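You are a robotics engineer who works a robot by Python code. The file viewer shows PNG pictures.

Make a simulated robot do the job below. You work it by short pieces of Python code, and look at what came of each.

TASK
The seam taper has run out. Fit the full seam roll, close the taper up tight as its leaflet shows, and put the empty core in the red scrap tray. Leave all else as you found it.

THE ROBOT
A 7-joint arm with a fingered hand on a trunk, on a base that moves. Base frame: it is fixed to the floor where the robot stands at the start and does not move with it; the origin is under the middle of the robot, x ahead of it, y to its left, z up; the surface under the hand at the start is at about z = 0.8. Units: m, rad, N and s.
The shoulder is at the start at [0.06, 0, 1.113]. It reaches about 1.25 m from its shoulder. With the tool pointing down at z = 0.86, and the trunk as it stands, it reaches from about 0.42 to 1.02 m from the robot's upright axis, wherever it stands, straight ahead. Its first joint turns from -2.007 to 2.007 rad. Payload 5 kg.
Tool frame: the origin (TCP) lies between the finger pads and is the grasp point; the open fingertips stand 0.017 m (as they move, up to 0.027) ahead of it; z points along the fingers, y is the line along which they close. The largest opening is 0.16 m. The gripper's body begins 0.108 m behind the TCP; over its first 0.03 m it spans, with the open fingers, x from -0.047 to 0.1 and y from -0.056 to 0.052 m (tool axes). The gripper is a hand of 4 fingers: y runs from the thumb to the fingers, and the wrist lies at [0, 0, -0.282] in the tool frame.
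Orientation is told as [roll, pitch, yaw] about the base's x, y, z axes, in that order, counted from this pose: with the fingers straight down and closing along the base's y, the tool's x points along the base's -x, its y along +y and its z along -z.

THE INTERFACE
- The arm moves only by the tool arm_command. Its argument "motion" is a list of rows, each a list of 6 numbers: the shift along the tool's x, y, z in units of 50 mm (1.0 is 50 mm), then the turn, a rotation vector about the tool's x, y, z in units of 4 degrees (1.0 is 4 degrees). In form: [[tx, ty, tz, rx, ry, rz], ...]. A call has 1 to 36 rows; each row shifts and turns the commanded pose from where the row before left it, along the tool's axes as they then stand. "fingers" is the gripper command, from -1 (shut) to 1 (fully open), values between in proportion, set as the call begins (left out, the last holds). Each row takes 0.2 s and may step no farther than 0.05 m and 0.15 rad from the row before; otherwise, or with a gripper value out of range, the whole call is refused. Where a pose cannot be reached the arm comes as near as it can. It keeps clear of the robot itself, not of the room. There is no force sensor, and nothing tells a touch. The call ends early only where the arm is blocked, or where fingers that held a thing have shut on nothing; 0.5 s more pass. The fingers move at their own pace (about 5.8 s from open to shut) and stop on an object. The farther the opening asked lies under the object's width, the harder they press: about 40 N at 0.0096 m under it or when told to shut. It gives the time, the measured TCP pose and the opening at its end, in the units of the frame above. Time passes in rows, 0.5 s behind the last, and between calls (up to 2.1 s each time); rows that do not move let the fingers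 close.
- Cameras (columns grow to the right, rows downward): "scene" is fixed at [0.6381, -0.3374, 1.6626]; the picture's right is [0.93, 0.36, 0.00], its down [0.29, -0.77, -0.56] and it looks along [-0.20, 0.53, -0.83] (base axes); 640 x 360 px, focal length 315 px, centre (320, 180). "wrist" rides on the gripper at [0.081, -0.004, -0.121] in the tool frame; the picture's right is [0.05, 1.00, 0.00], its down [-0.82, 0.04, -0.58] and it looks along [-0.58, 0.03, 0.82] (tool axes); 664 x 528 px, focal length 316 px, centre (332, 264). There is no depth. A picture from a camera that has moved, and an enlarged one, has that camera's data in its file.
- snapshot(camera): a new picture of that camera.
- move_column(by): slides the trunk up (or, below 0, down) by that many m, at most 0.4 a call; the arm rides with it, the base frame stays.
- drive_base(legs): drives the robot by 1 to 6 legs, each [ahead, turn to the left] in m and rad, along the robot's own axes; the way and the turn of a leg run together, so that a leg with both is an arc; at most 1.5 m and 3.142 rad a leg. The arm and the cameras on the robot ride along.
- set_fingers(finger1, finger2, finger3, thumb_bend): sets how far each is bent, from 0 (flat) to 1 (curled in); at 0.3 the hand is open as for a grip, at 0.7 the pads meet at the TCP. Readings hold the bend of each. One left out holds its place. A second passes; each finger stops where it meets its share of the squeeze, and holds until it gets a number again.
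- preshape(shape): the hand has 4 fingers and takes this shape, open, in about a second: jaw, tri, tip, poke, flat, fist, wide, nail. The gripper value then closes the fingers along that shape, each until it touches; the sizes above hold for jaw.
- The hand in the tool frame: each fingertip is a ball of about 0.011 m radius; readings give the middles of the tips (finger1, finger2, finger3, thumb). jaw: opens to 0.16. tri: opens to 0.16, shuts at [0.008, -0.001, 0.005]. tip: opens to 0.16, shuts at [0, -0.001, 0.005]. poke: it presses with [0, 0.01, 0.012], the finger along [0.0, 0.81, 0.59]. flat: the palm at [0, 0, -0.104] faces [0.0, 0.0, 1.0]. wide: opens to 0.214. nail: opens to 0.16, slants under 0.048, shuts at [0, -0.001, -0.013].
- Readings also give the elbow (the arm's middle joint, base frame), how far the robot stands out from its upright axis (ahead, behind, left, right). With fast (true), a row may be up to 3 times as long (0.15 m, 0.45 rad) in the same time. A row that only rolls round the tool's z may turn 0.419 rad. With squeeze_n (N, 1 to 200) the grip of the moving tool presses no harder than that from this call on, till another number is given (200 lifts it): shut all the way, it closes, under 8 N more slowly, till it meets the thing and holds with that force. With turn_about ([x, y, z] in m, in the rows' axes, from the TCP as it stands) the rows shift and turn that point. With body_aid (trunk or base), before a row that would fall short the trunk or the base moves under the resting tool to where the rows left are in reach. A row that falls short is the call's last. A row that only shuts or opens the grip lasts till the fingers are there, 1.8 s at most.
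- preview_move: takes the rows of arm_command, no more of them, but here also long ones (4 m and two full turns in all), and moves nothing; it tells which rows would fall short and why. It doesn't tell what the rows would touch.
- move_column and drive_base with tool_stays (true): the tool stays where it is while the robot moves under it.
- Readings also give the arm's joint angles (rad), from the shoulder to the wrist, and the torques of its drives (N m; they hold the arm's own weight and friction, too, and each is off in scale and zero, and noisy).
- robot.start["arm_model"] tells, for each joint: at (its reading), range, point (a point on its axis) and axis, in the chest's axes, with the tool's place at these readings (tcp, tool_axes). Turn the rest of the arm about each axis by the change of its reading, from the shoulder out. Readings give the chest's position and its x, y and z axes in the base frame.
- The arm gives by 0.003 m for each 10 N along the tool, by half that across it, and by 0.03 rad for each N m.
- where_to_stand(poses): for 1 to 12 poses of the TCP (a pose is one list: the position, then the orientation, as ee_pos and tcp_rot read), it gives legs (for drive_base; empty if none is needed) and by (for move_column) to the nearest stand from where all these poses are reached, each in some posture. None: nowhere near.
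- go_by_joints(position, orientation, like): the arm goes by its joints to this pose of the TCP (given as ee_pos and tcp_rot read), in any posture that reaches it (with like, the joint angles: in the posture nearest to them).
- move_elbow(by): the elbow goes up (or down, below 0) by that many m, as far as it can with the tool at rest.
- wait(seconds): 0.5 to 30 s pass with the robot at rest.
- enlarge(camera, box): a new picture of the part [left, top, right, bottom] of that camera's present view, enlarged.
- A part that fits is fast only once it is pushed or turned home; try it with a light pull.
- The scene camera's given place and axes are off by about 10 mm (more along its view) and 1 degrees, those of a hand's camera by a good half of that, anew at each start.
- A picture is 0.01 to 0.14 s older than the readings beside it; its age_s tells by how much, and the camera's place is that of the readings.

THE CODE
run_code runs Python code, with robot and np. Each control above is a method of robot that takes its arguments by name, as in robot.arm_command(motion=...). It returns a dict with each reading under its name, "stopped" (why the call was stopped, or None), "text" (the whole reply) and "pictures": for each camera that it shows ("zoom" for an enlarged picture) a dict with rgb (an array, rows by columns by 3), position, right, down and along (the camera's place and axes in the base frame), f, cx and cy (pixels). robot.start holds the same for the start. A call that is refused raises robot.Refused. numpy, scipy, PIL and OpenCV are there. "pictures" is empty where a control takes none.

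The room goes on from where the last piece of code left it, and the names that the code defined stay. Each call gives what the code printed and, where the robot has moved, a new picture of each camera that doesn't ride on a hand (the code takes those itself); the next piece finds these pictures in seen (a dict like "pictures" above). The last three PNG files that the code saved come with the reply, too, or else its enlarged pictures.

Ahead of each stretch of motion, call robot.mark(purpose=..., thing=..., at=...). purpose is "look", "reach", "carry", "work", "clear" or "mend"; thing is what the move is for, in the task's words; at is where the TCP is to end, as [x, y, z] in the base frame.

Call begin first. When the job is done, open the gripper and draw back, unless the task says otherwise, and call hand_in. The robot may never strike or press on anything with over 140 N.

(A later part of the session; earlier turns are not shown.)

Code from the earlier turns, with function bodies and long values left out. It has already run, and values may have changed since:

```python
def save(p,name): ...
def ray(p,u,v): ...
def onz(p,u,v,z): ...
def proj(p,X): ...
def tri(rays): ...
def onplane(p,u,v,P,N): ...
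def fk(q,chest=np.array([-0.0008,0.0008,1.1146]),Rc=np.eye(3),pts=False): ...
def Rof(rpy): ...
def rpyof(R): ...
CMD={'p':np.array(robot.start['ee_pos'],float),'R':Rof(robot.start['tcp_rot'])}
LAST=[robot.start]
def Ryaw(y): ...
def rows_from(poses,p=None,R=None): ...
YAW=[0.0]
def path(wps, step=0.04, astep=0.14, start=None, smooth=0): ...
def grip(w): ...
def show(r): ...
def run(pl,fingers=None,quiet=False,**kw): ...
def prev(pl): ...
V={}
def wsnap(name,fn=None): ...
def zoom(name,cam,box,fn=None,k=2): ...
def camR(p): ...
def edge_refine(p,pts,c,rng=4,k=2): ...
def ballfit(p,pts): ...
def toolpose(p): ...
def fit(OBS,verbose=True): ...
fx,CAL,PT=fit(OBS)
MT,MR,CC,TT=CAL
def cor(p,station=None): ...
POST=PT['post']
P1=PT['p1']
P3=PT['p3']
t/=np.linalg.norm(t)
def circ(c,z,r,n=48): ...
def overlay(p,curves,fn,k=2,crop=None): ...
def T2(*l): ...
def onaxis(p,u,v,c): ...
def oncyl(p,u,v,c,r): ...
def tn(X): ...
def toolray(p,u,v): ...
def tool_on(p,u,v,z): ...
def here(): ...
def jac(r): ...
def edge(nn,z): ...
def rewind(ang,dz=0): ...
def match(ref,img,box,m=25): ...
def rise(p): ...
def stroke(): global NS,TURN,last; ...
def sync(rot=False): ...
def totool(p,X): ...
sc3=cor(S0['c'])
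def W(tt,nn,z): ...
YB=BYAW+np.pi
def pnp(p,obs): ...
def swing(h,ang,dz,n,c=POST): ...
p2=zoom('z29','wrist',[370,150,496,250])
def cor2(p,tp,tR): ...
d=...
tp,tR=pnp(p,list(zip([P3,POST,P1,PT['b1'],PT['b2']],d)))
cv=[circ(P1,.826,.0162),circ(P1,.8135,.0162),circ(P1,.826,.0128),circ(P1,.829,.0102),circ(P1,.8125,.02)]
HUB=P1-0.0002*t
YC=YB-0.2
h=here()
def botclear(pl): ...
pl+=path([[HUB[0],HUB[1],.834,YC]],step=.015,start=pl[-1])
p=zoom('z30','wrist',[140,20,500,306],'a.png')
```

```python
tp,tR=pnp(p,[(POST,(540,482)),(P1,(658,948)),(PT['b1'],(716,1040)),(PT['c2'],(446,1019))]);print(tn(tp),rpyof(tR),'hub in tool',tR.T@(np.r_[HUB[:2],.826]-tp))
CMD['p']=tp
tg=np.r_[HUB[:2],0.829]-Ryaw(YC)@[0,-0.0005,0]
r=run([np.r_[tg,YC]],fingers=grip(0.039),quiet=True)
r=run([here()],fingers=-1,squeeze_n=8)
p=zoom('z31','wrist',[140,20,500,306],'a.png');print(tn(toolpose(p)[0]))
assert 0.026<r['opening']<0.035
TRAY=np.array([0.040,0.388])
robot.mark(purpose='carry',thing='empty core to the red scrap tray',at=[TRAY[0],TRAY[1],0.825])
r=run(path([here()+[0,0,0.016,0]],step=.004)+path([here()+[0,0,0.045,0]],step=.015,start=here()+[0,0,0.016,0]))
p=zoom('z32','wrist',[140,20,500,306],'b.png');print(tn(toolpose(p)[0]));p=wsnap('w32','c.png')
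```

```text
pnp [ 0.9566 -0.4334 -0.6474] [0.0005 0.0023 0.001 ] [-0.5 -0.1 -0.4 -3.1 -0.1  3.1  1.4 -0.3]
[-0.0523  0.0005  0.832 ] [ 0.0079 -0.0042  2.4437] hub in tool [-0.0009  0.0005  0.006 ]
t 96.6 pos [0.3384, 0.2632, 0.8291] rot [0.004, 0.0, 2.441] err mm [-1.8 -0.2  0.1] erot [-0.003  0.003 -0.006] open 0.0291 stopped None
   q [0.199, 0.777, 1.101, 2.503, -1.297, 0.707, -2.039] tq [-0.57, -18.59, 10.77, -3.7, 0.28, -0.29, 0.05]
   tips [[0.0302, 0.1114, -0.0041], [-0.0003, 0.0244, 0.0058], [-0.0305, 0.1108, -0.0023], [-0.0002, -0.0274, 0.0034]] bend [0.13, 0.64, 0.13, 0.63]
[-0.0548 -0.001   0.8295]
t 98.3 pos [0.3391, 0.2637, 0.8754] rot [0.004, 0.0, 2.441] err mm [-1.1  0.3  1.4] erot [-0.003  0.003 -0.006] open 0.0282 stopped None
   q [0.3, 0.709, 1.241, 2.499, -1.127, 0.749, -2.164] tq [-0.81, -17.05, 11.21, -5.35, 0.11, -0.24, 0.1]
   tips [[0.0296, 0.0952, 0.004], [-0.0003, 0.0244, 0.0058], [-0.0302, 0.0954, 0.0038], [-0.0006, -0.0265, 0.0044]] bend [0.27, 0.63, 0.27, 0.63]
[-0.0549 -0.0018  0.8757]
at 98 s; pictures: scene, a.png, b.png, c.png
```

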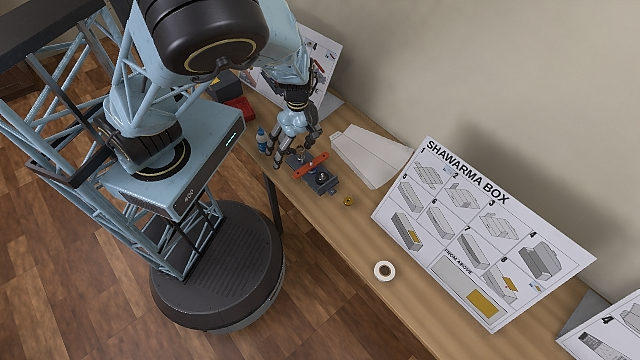

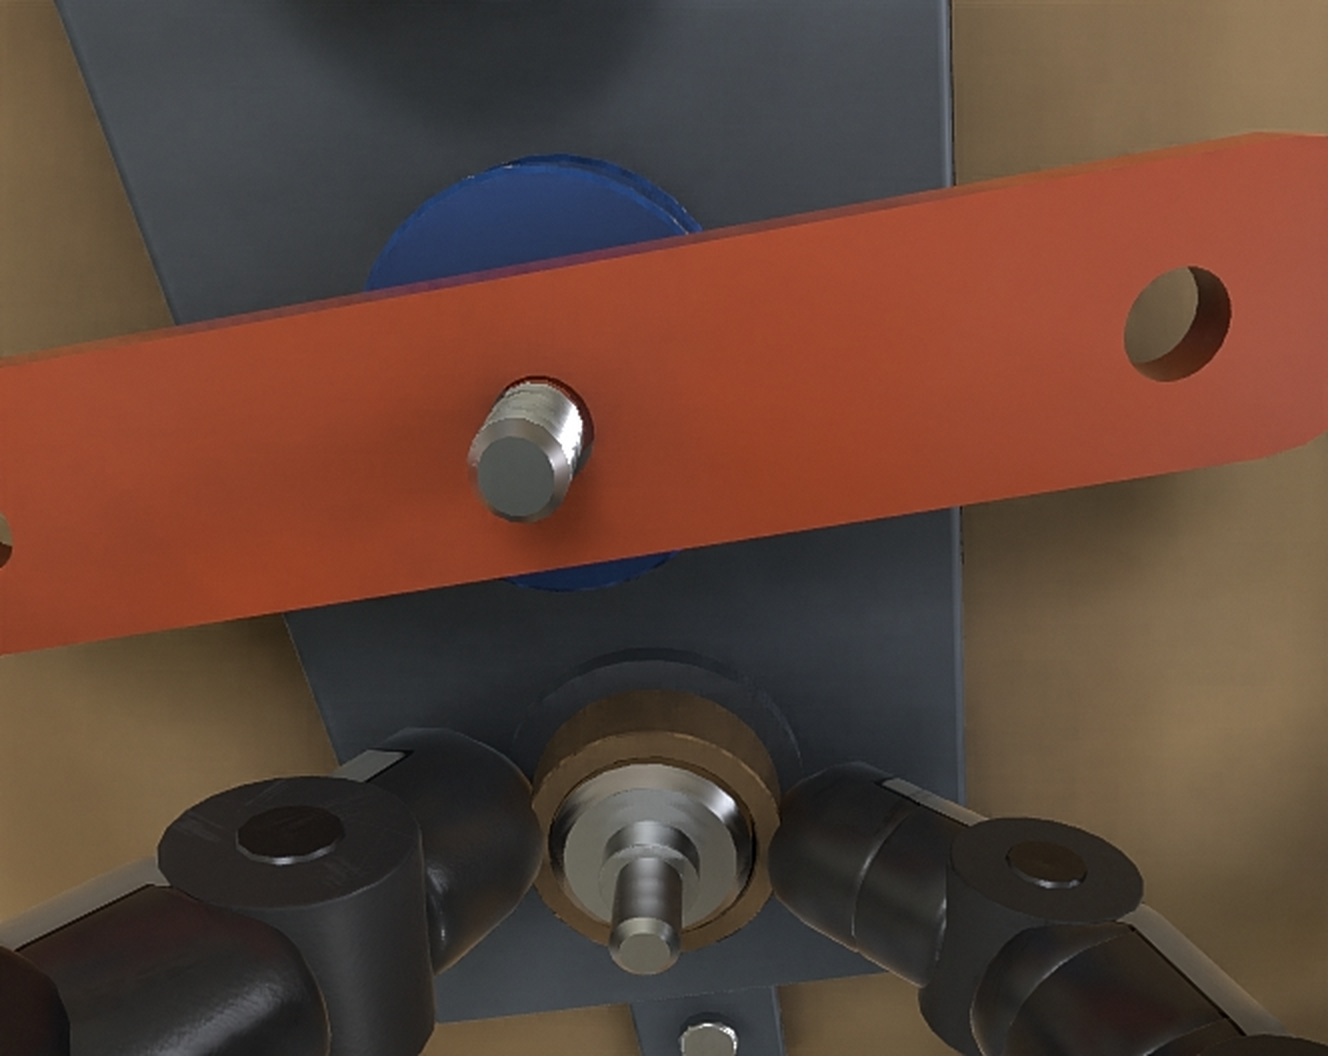

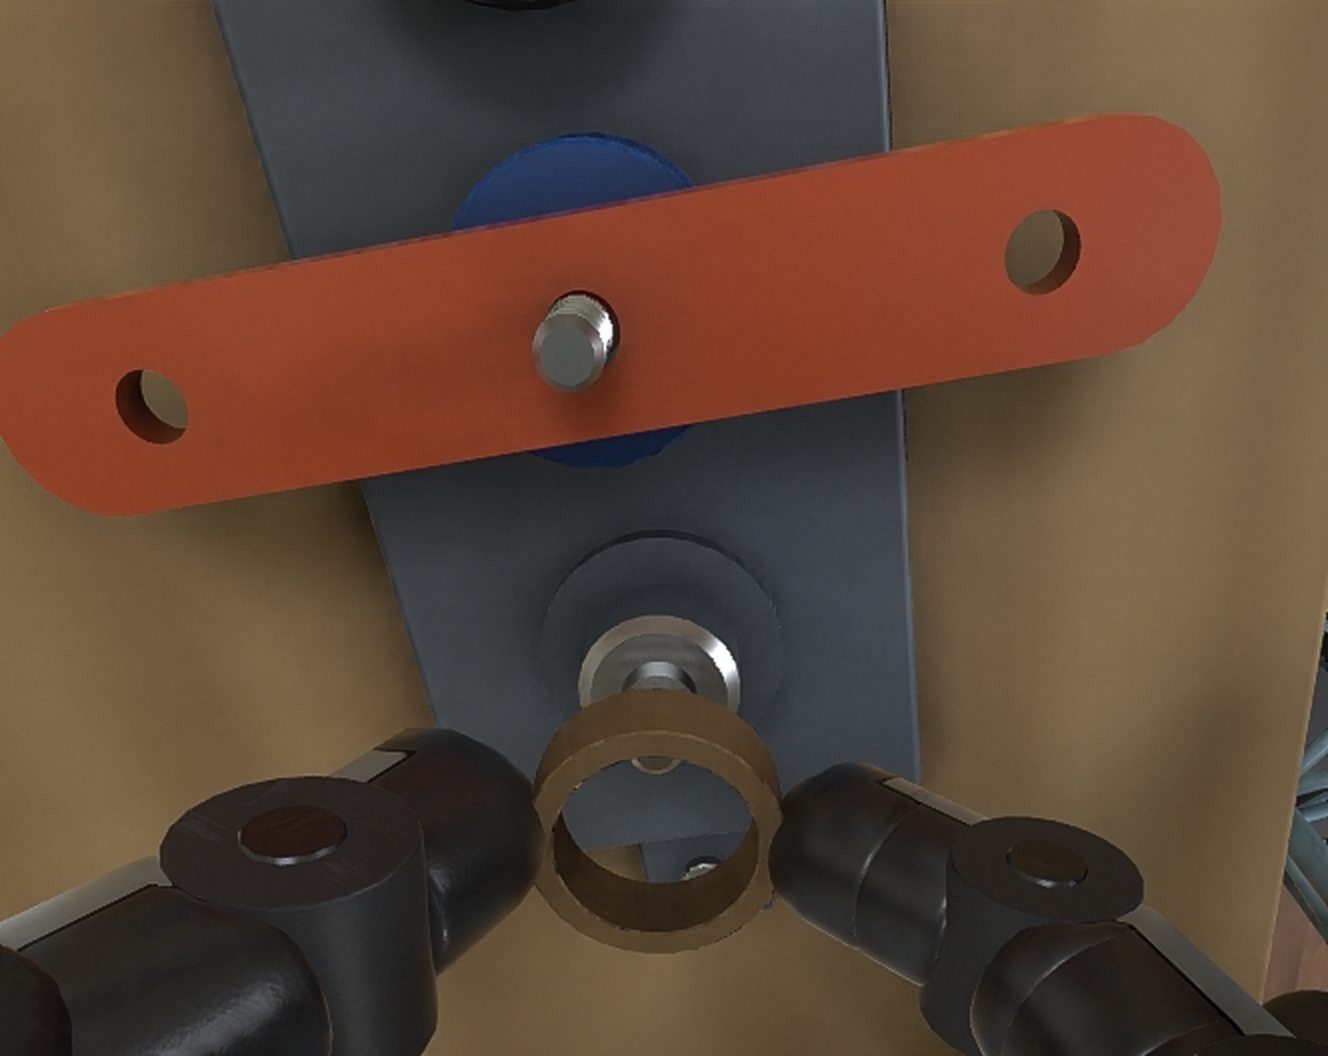

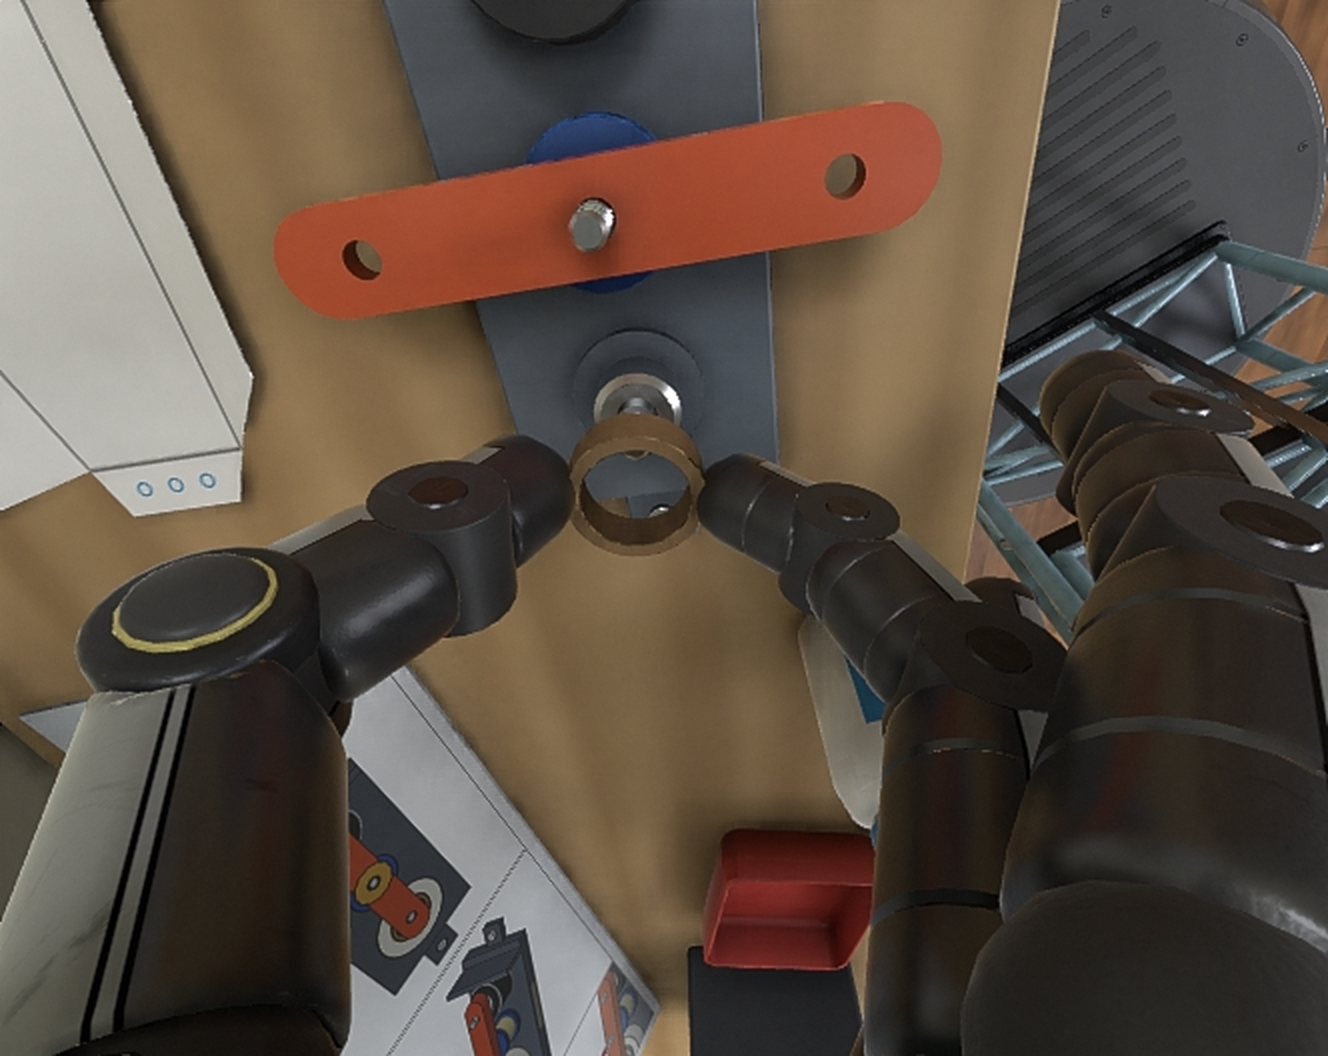

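```python
TRAY=np.array([0.0395,0.391]);YT=3.416
h=here()
pl=path([np.r_[W(-0.06,0.01,.975),YC+0.1],np.r_[W(-0.19,0.02,.98),YC+.45],np.r_[W(-0.36,-0.02,.965),YT],np.r_[TRAY,.885,YT]],smooth=2,step=.033)
print([np.round(tn(w[:3]),3) for w in pl]);print([round(botclear([w]),3) for w in pl])
prev(pl+[np.r_[TRAY,.85,YT],np.r_[TRAY,.824,YT]])
```

```text
[array([-0.056,  0.003,  0.906]), array([-0.06 ,  0.006,  0.938]), array([-0.077,  0.01 ,  0.964]), array([-0.107,  0.014,  0.976]), array([-0.14 ,  0.016,  0.978]), array([-0.172,  0.016,  0.978]), array([-0.205,  0.013,  0.977]), array([-0.237,  0.008,  0.975]), array([-0.269,  0.001,  0.973]), array([-0.3  , -0.006,  0.97 ]), array([-0.331, -0.014,  0.962]), array([-0.357, -0.021,  0.945]), array([-0.371, -0.027,  0.917]), array([-0.379, -0.031,  0.885])]
[np.float64(0.043), np.float64(0.042), np.float64(0.031), np.float64(0.011), np.float64(-0.01), np.float64(-0.013), np.float64(-0.006), np.float64(-0.029), np.float64(-0.01), np.float64(0.01), np.float64(0.028), np.float64(0.048), np.float64(0.06), np.float64(0.069)]
every row is in reach
fingertips at the last pose, as now bent (base frame): [[0.094, 0.309, 0.822], [0.046, 0.369, 0.82], [0.036, 0.293, 0.822], [0.033, 0.417, 0.822]]
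at 98 s; pictures: scene
```

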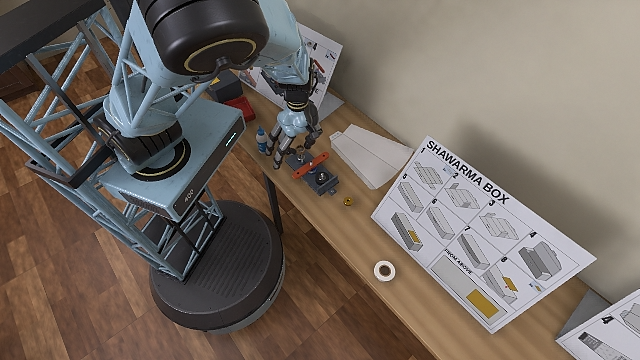

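```python
r=run(pl)
p=wsnap('w33','a.png');s=zoom('s33','scene',[190,60,310,150],'b.png');print(toolpose(p)[0])
```

```text
t 101.6 pos [0.0401, 0.3934, 0.8859] rot [-0.001, 0.0, -2.876] err mm [0.6 2.4 0.9] erot [ 0.001  0.    -0.009] open 0.0282 stopped None
   q [-0.539, 0.723, 1.286, 2.477, -1.11, 0.787, -2.286] tq [-0.52, -17.27, 12.66, -5.22, 0.1, -0.49, 0.08]
   tips [[0.0296, 0.0952, 0.004], [-0.0003, 0.0244, 0.0058], [-0.0302, 0.0954, 0.0038], [-0.0006, -0.0265, 0.0044]] bend [0.27, 0.63, 0.26, 0.63]
[0.0395 0.3927 0.8865]
at 102 s; pictures: scene, a.png, b.png
```

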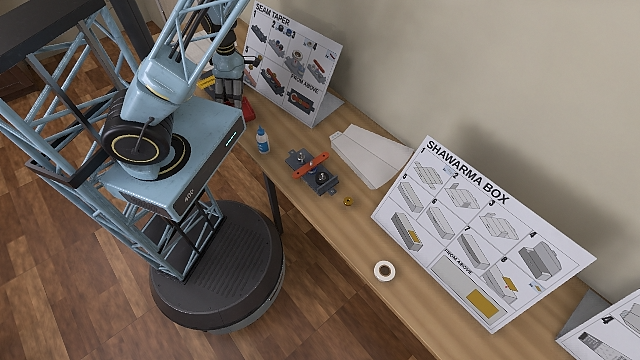

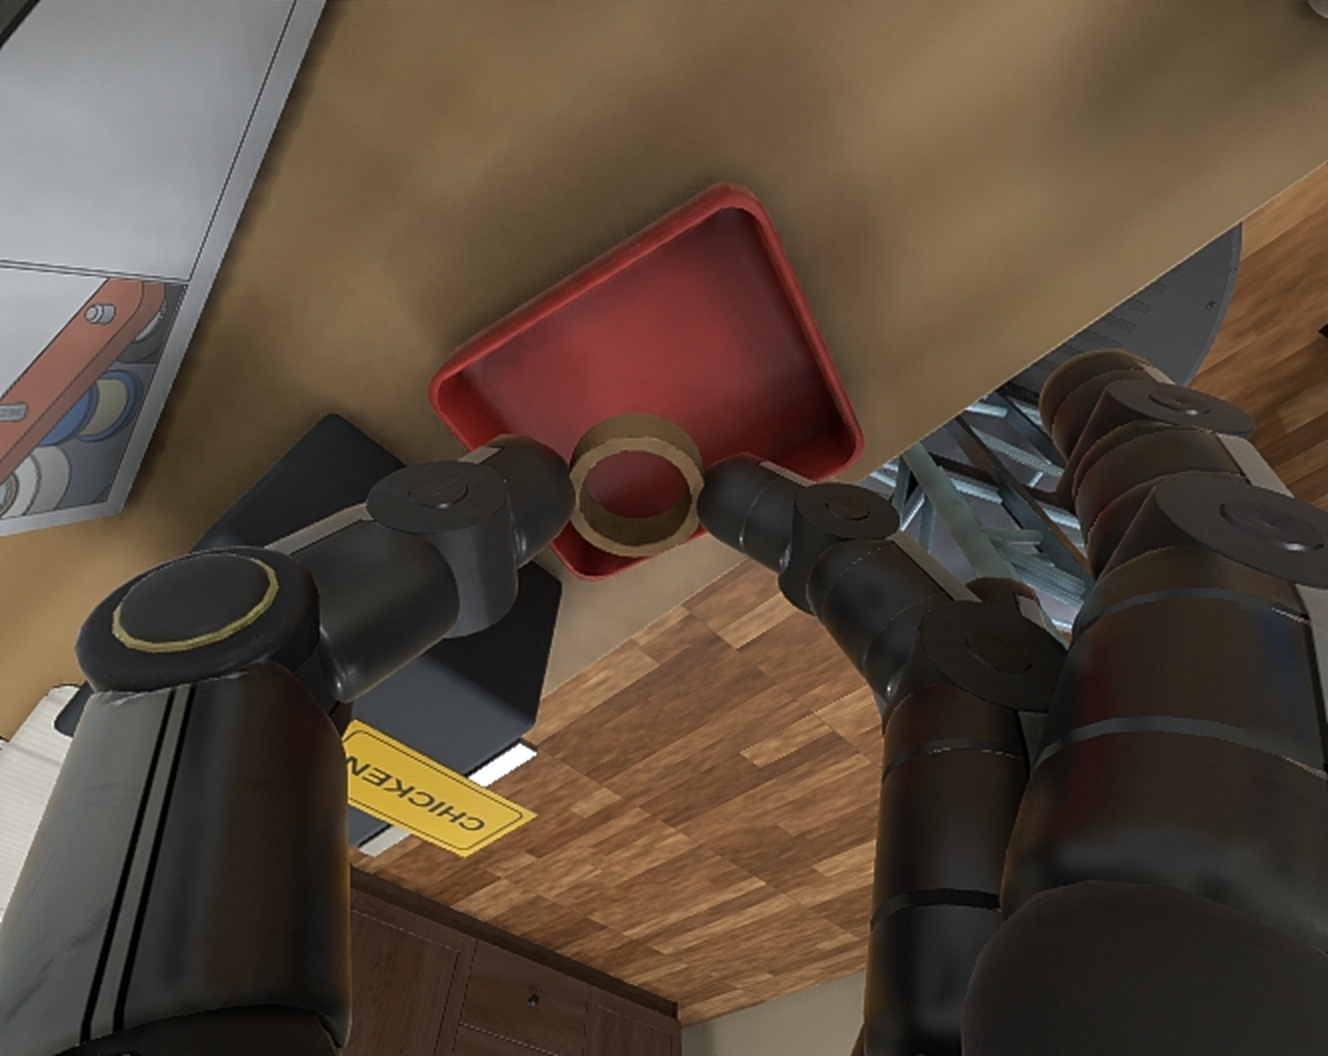

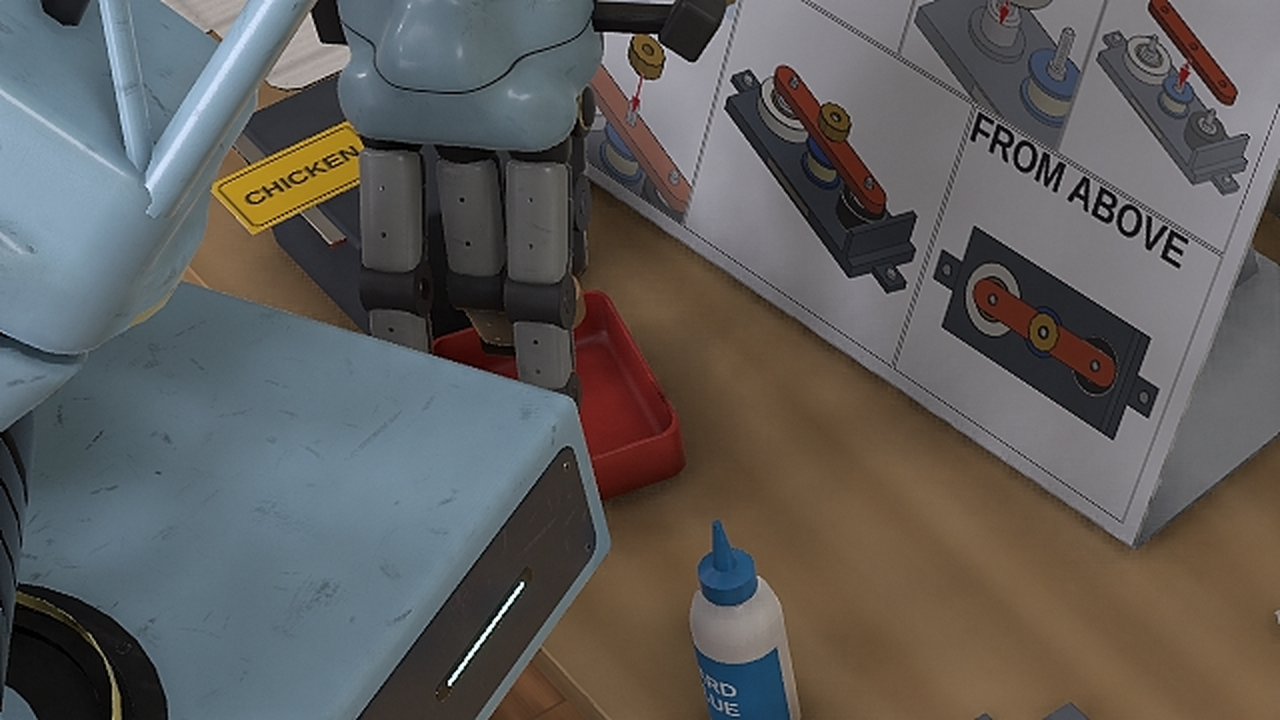

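```python
w=cor(V['w33']);tp,tR=toolpose(V['w33'])
for n,a_,b_ in[('near-back',(745,197),(728,305)),('far-back',(431,392),(638,148)),('far-front',(590,580),(447,211)),('box top near-front',(535,725),(372,102)),('box bottom near-back',(331,414),(623,125))]:
    X,e=T2((w,*a_),(sc3,*b_));print(n,X,tR.T@(X-tp),e[0])
C=[onz(w,u/2,v/2,.826) for u,v in[(742,206),(438,394),(590,575),(855,448)]];print([tR.T@(c-tp) for c in C],np.mean(C,0))
X,e=T2((cor(V['w32']),691,948),(w,331,414));print(X,e)
```

```text
near-back [0.1016 0.3865 0.8258] [0.0583 0.0224 0.0607] 0.00276672173863032
far-back [0.0257 0.4531 0.8303] [ 0.0026 -0.0618  0.0563] 0.0020928954664773953
far-front [-0.0288  0.3908  0.8297] [-0.0664 -0.0161  0.0569] 0.0016078801253225235
box top near-front [-0.0547  0.3969  0.8743] [-0.0898 -0.0288  0.0124] 0.0017645070676878276
box bottom near-back [-0.0089  0.4919  0.8011] [-0.0206 -0.1084  0.0856] 0.002089283185864566
[array([0.0535, 0.0225, 0.0605]), array([-0.0021, -0.0617,  0.0606]), array([-0.0692, -0.0169,  0.0606]), array([-0.0125,  0.0668,  0.0605])] [0.0329 0.3882 0.826 ]
[-0.0128  0.4935  0.7983] [np.float64(0.0005137518706046078), np.float64(0.0005137518706044925)]
at 102 s; pictures: none, as the robot has not moved
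```

```python
CMD['p']=tp
tg=tp+tR@[-0.007,0.0,0];tg[2]=0.8255
r=run(path([np.r_[tg[:2],.85,YT]],step=.02)+path([np.r_[tg,YT]],step=.009,start=np.r_[tg[:2],.85,YT]))
p=wsnap('w34','a.png')
assert not r['stopped']
robot.mark(purpose='clear',thing='empty core',at=[tg[0],tg[1],0.90])
r=run([here()],fingers=grip(0.039))
p=wsnap('w35','b.png')
```

```text
t 103.1 pos [0.0335, 0.3899, 0.826] rot [-0.001, 0.0, -2.874] err mm [ 0.7 -1.   0.5] erot [ 0.001  0.    -0.007] open 0.0282 stopped None
   q [-0.696, 0.794, 1.091, 2.491, -1.321, 0.71, -2.108] tq [-0.22, -19.03, 11.46, -3.51, 0.11, -0.49, 0.05]
   tips [[0.0296, 0.0952, 0.004], [-0.0003, 0.0244, 0.0058], [-0.0302, 0.0954, 0.0038], [-0.0006, -0.0265, 0.0044]] bend [0.27, 0.63, 0.26, 0.63]
t 104.6 pos [0.0335, 0.3901, 0.826] rot [-0.001, 0.0, -2.874] err mm [ 0.7 -0.8  0.5] erot [ 0.001  0.    -0.007] open 0.0379 stopped None
   q [-0.696, 0.792, 1.091, 2.491, -1.321, 0.71, -2.108] tq [-0.69, -19.18, 11.45, -3.41, 0.19, -0.3, 0.14]
   tips [[0.03, 0.1225, -0.0118], [-0.0004, 0.03, 0.0059], [-0.0296, 0.1204, -0.0117], [0.0004, -0.0321, 0.0042]] bend [0.04, 0.6, 0.05, 0.6]
at 105 s; pictures: scene, a.png, b.png
```

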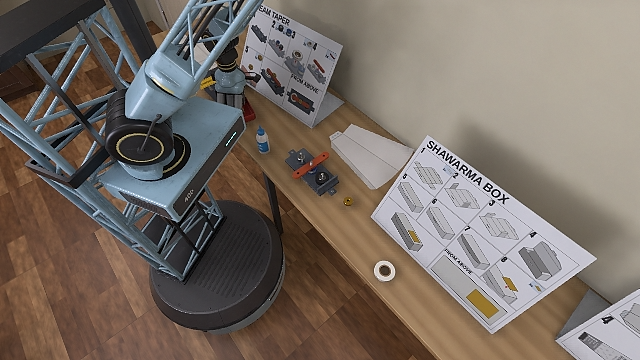

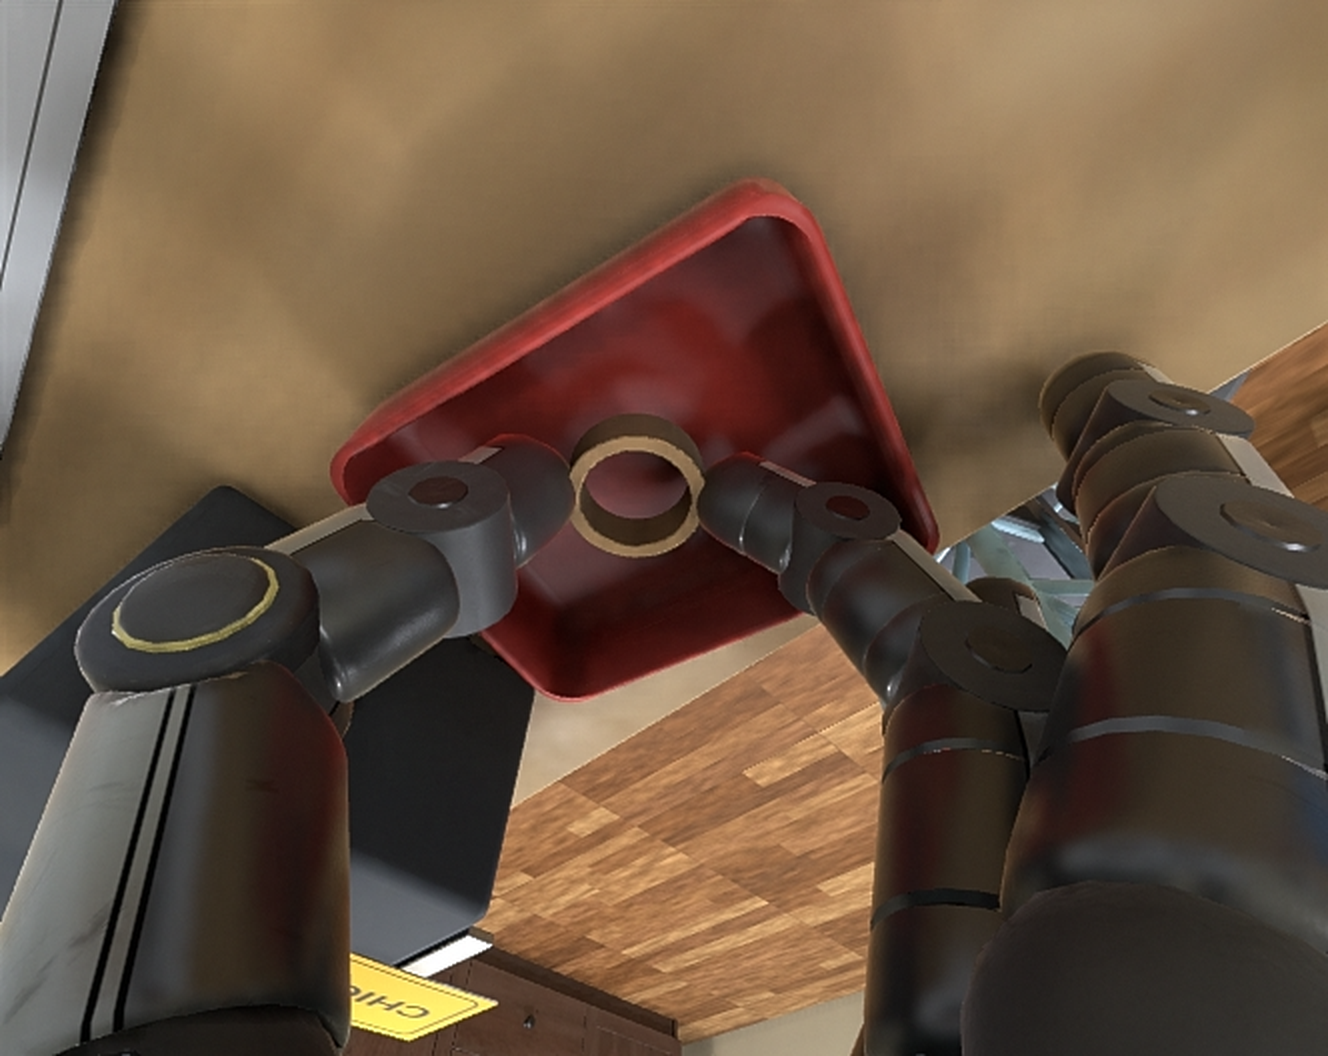

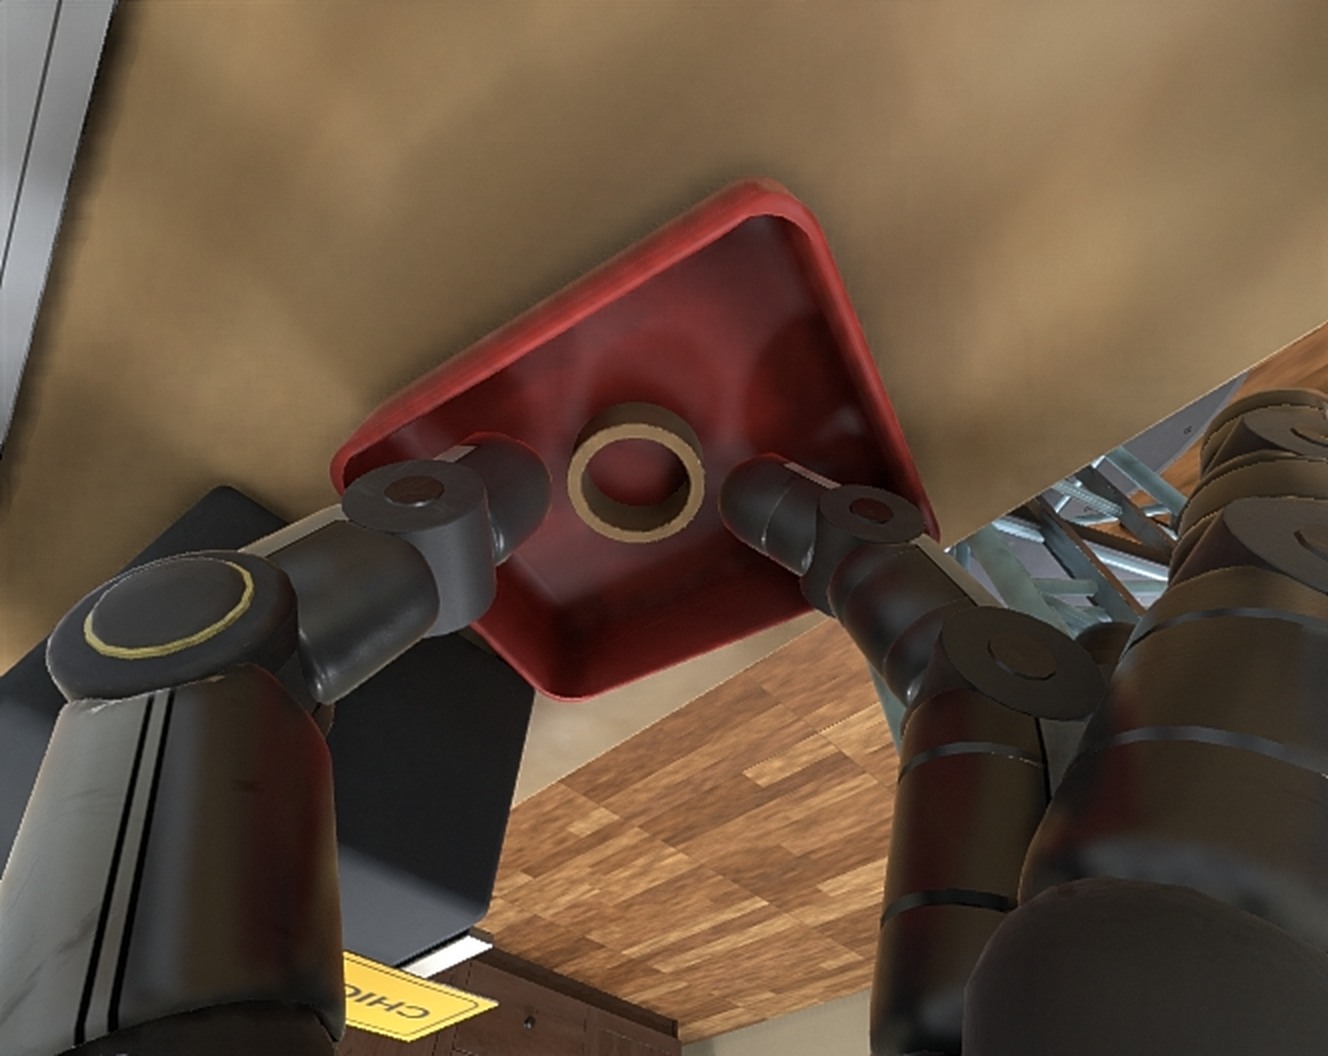

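```python
ROLL=onz(cor(V['sb']),639/2,355/2,.813);print(ROLL,PT['roll']);YR=1.3
r=run(path([here()+[0.002,0,0.075,0]],step=.04),quiet=True)
robot.mark(purpose='reach',thing='full seam roll',at=[ROLL[0],ROLL[1],0.819])
pl=path([np.r_[W(-0.35,-0.02,.98),YT-.1],np.r_[W(-0.17,0.02,.985),2.8],np.r_[W(0.0,0.0,.975),2.3],np.r_[W(0.36,-0.063,.92),YR],np.r_[ROLL[:2],.85,YR]],smooth=2,step=.045)
print([(round(botclear([w]),3),round(w[2],3)) for w in pl])
r=run(pl,fingers=grip(0.07))
p=zoom('z36','wrist',[170,90,460,320],'a.png');s=zoom('s36','scene',[345,245,425,290],'b.png');print(toolpose(p)[0])
```

```text
[ 0.6962 -0.0004  0.813 ] [0.6962 0.0001 0.8119]
[(np.float64(0.061), np.float64(0.94)), (np.float64(0.041), np.float64(0.968)), (np.float64(0.018), np.float64(0.979)), (np.float64(-0.014), np.float64(0.983)), (np.float64(-0.014), np.float64(0.983)), (np.float64(-0.009), np.float64(0.983)), (np.float64(-0.006), np.float64(0.982)), (np.float64(0.021), np.float64(0.98)), (np.float64(0.051), np.float64(0.977)), (np.float64(0.081), np.float64(0.972)), (np.float64(0.108), np.float64(0.967)), (np.float64(0.137), np.float64(0.961)), (np.float64(0.168), np.float64(0.956)), (np.float64(0.201), np.float64(0.949)), (np.float64(0.235), np.float64(0.943)), (np.float64(0.271), np.float64(0.935)), (np.float64(0.309), np.float64(0.926)), (np.float64(0.348), np.float64(0.913)), (np.float64(0.383), np.float64(0.89)), (np.float64(0.398), np.float64(0.85))]
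t 106.7 pos [0.1106, 0.3753, 0.9762] rot [-0.004, -0.001, -3.087] err mm [-585.6  375.7  126.2] erot [ 0.004 -0.003  1.896] open 0.0689 stopped None
   q [-0.098, 0.611, 1.599, 2.461, -0.827, 0.89, -2.468] tq [-0.04, -13.04, 10.03, -8.1, 0.19, -0.23, 0.14]
   tips [[0.0297, 0.1227, -0.0133], [0.0001, 0.0451, 0.006], [-0.03, 0.1229, -0.0128], [0.0008, -0.046, 0.0042]] bend [0.02, 0.53, 0.02, 0.53]
[0.1099 0.3749 0.976 ]
at 107 s; pictures: scene, a.png, b.png
```

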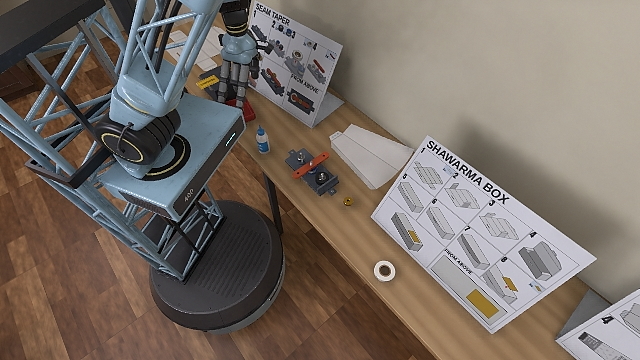

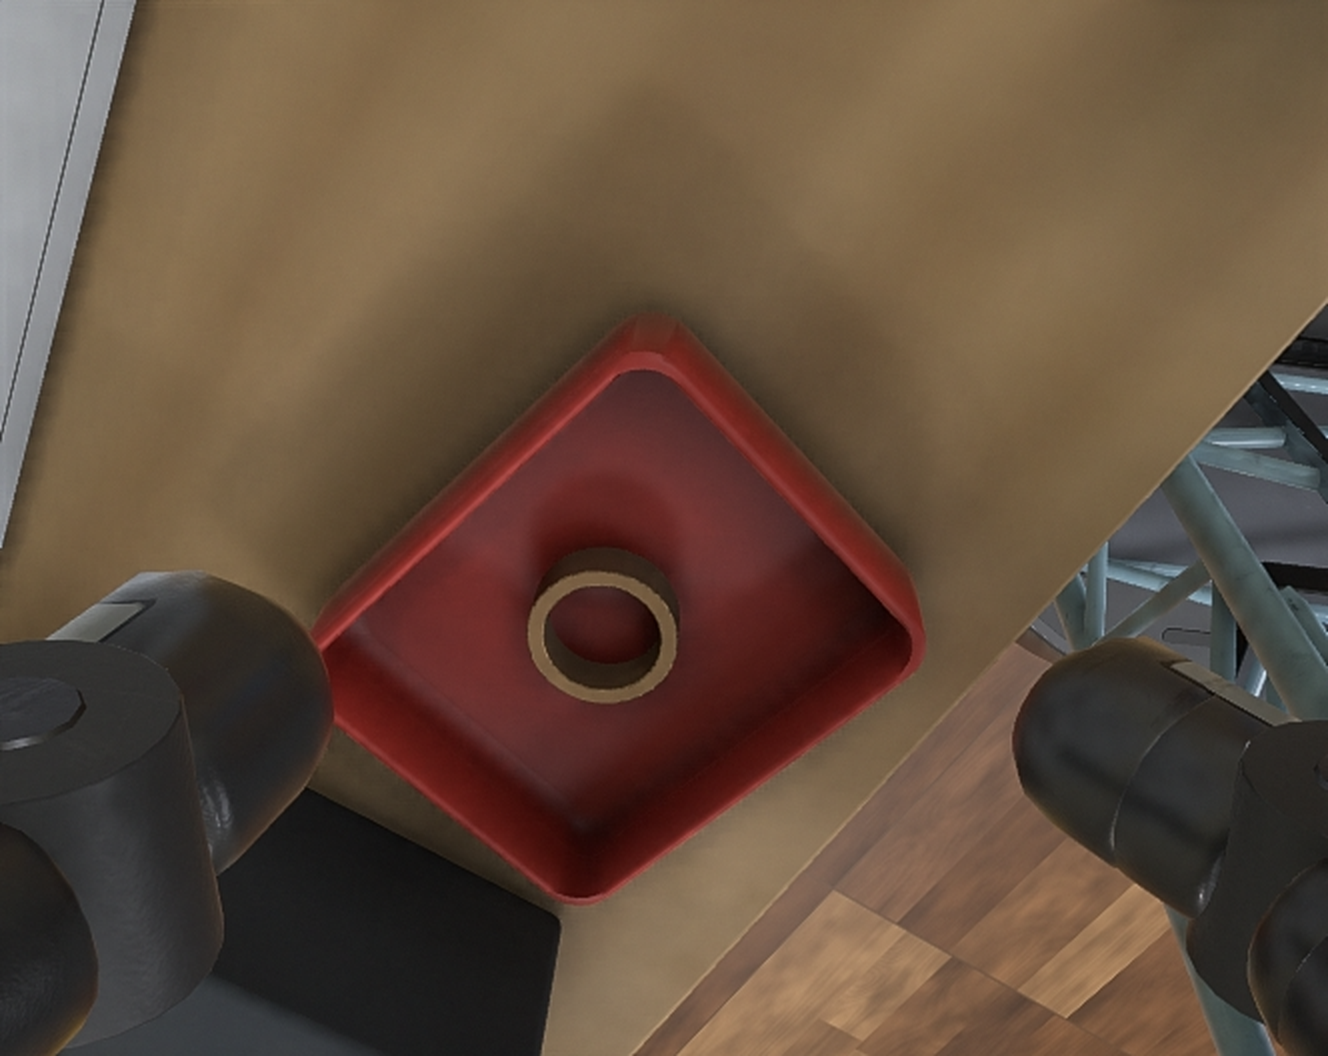

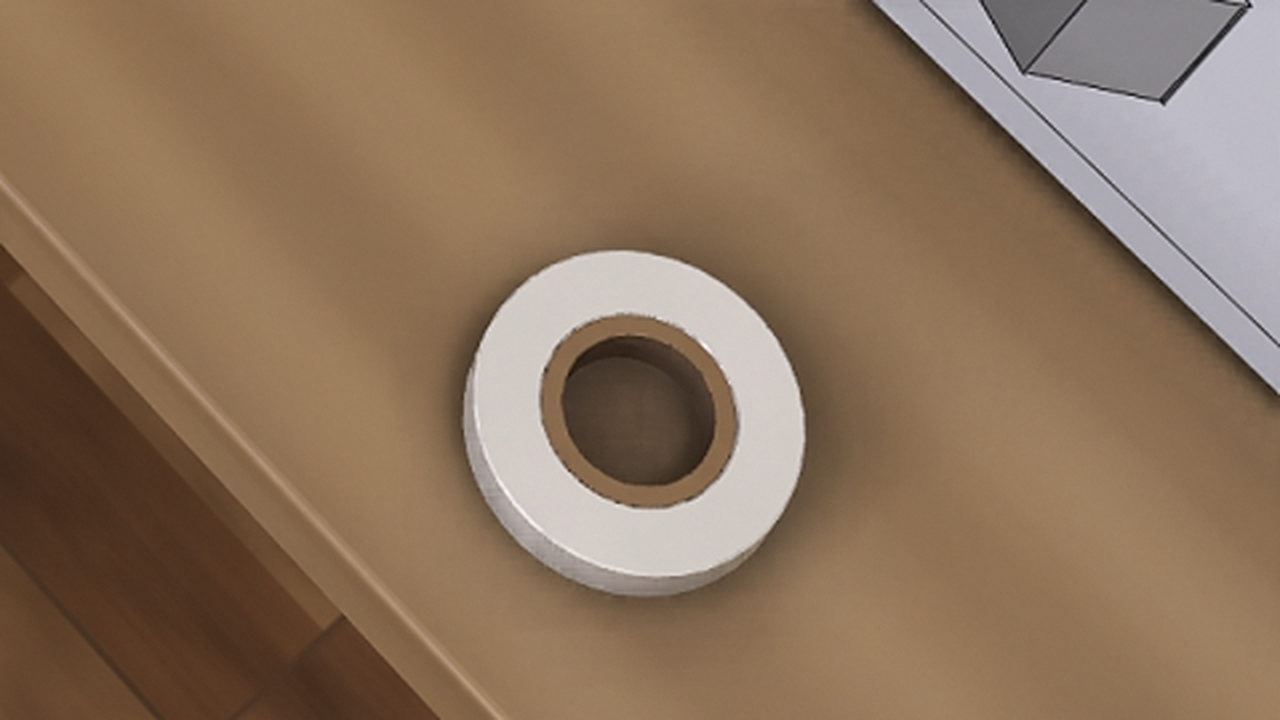

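```python
print(LAST[0]['text']);print(pl[2],pl[3])
tp,tR=toolpose(p);CMD['p']=tp;YAW[0]=rpyof(tR)[2]+2*np.pi;CMD['R']=tR;print(YAW)
pl=path([np.r_[W(-0.17,0.05,.975),2.7],np.r_[W(0.0,0.02,.965),2.2],np.r_[W(0.36,-0.063,.92),YR],np.r_[ROLL[:2],.85,YR]],smooth=2,step=.045)
print([(round(botclear([w]),3),round(w[2],3)) for w in pl]);prev(pl)
```

```text
time: 106.7
ee_pos: [0.1106, 0.3753, 0.9762]
tcp_rot: [-0.004, -0.001, -3.087]
opening: 0.0689
shape: tip
bend: [0.02, 0.53, 0.02, 0.53]
fingertips: [[0.0297, 0.1227, -0.0133], [0.0001, 0.0451, 0.006], [-0.03, 0.1229, -0.0128], [0.0008, -0.046, 0.0042]]
joint angles: [-0.098, 0.611, 1.599, 2.461, -0.827, 0.89, -2.468]
joint torques: [-0.04, -13.04, 10.03, -8.1, 0.19, -0.23, 0.14]
elbow: [0.3395, 0.0692, 1.5216]
out of reach, approached as far as the arm can: row 3 (row 3: the arm would meet the robot's body; short by 0.013 m and 0.035 rad)
joints allow a turn about the tool's z of: [0.0, 0.0]
trunk travel left (down, up): [-0.468, 0.522]
robot x, y, heading: [-0.001, -0.0009, 0.002]
stands out: [0.429, 0.31, 0.467, 0.35]
chest position: [-0.0015, 0.0002, 1.1123]
chest axes: [[1.0, 0.0003, 0.0003], [-0.0003, 1.0, -0.0006], [-0.0003, 0.0006, 1.0]]
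[0.1221 0.3721 0.9795 3.1642] [0.1633 0.3605 0.9826 3.0443]
[np.float64(3.1966659815126373)]
[(np.float64(-0.003), np.float64(0.976)), (np.float64(-0.028), np.float64(0.975)), (np.float64(-0.005), np.float64(0.975)), (np.float64(-0.022), np.float64(0.973)), (np.float64(-0.004), np.float64(0.971)), (np.float64(0.023), np.float64(0.968)), (np.float64(0.053), np.float64(0.965)), (np.float64(0.084), np.float64(0.96)), (np.float64(0.117), np.float64(0.955)), (np.float64(0.152), np.float64(0.95)), (np.float64(0.188), np.float64(0.945)), (np.float64(0.225), np.float64(0.94)), (np.float64(0.264), np.float64(0.933)), (np.float64(0.303), np.float64(0.925)), (np.float64(0.344), np.float64(0.913)), (np.float64(0.382), np.float64(0.891)), (np.float64(0.398), np.float64(0.85))]
would fall short: row 1, 2, 3, 4, 5, 6, 7 (row 1: the arm would meet the robot's body; short by 0.022 m and 0.07 rad; another posture of the arm reaches the last pose; with body_aid the robot looks for a place from which the rows are in reach)
fingertips at the last pose, as now bent (base frame): [[0.571, 0.003, 0.864], [0.654, 0.011, 0.845], [0.587, 0.061, 0.864], [0.742, -0.013, 0.847]]
at 107 s; pictures: scene
```

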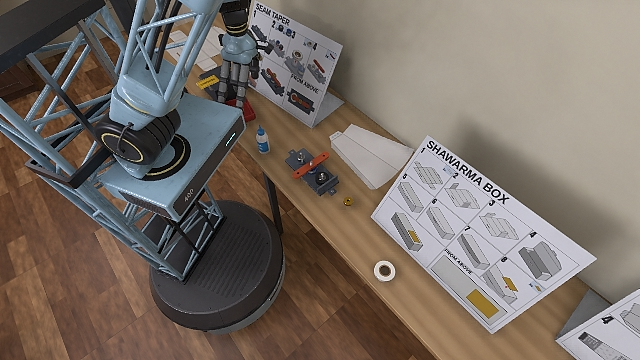

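```python
print(tn(CMD['p']),tn(onz(cor(V['w33']),122/2,512/2,.802)))
for n1 in(0.04,0.06):
    pl=path([np.r_[W(-0.29,n1,.972),3.15],np.r_[W(-0.17,n1+0.025,.97),2.8],np.r_[W(0.0,0.04,.96),2.3],np.r_[W(0.36,-0.063,.92),YR],np.r_[ROLL[:2],.85,YR]],smooth=2,step=.045)
    print(n1,[np.round(tn(w[:3]),3) for w in pl[:8]]);prev(pl)
```

```text
[-0.309  -0.0116  0.976 ] [-0.5666  0.0671  0.802 ]
0.04 [array([-0.29 ,  0.027,  0.973]), array([-0.253,  0.047,  0.971]), array([-0.211,  0.056,  0.971]), array([-0.168,  0.059,  0.969]), array([-0.124,  0.057,  0.967]), array([-0.082,  0.052,  0.965]), array([-0.039,  0.044,  0.962]), array([0.003, 0.035, 0.958])]
every row is in reach
fingertips at the last pose, as now bent (base frame): [[0.571, 0.003, 0.864], [0.654, 0.012, 0.845], [0.587, 0.061, 0.864], [0.743, -0.013, 0.847]]
0.06 [array([-0.297,  0.031,  0.974]), array([-0.266,  0.061,  0.972]), array([-0.224,  0.074,  0.971]), array([-0.18 ,  0.077,  0.97 ]), array([-0.135,  0.073,  0.968]), array([-0.092,  0.064,  0.965]), array([-0.049,  0.053,  0.963]), array([-0.007,  0.041,  0.959])]
every row is in reach
fingertips at the last pose, as now bent (base frame): [[0.57, 0.003, 0.864], [0.654, 0.011, 0.845], [0.586, 0.061, 0.864], [0.742, -0.013, 0.848]]
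at 107 s; pictures: scene
```

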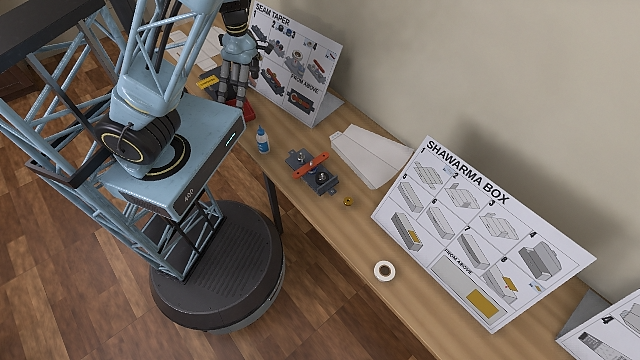

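```python
n1=0.04
pl=path([np.r_[W(-0.29,n1,.972),3.15],np.r_[W(-0.17,n1+0.025,.97),2.8],np.r_[W(0.0,0.04,.96),2.3],np.r_[W(0.36,-0.063,.92),YR],np.r_[ROLL[:2],.856,YR]],smooth=2,step=.045)
r=run(pl)
p=zoom('z36','wrist',[170,90,460,320],'a.png');s=zoom('s36','scene',[345,245,425,290],'b.png');tp,tR=toolpose(p);print(tp,rpyof(tR))
```

```text
t 111.5 pos [0.6975, 0.0006, 0.8553] rot [-0.002, 0.006, 1.302] err mm [ 1.3  1.  -0.7] erot [-0.006 -0.     0.002] open 0.0695 stopped None
   q [0.637, 0.852, 0.873, 1.878, -0.881, 0.852, -2.171] tq [-1.03, -27.2, 14.01, -7.56, 0.04, -0.41, 0.13]
   tips [[0.0297, 0.1227, -0.0133], [0.0001, 0.0451, 0.006], [-0.03, 0.1229, -0.0128], [0.0008, -0.046, 0.0042]] bend [0.02, 0.53, 0.02, 0.53]
[ 0.6969 -0.0004  0.856 ] [-0.0029  0.0054  1.3028]
at 112 s; pictures: scene, a.png, b.png
```

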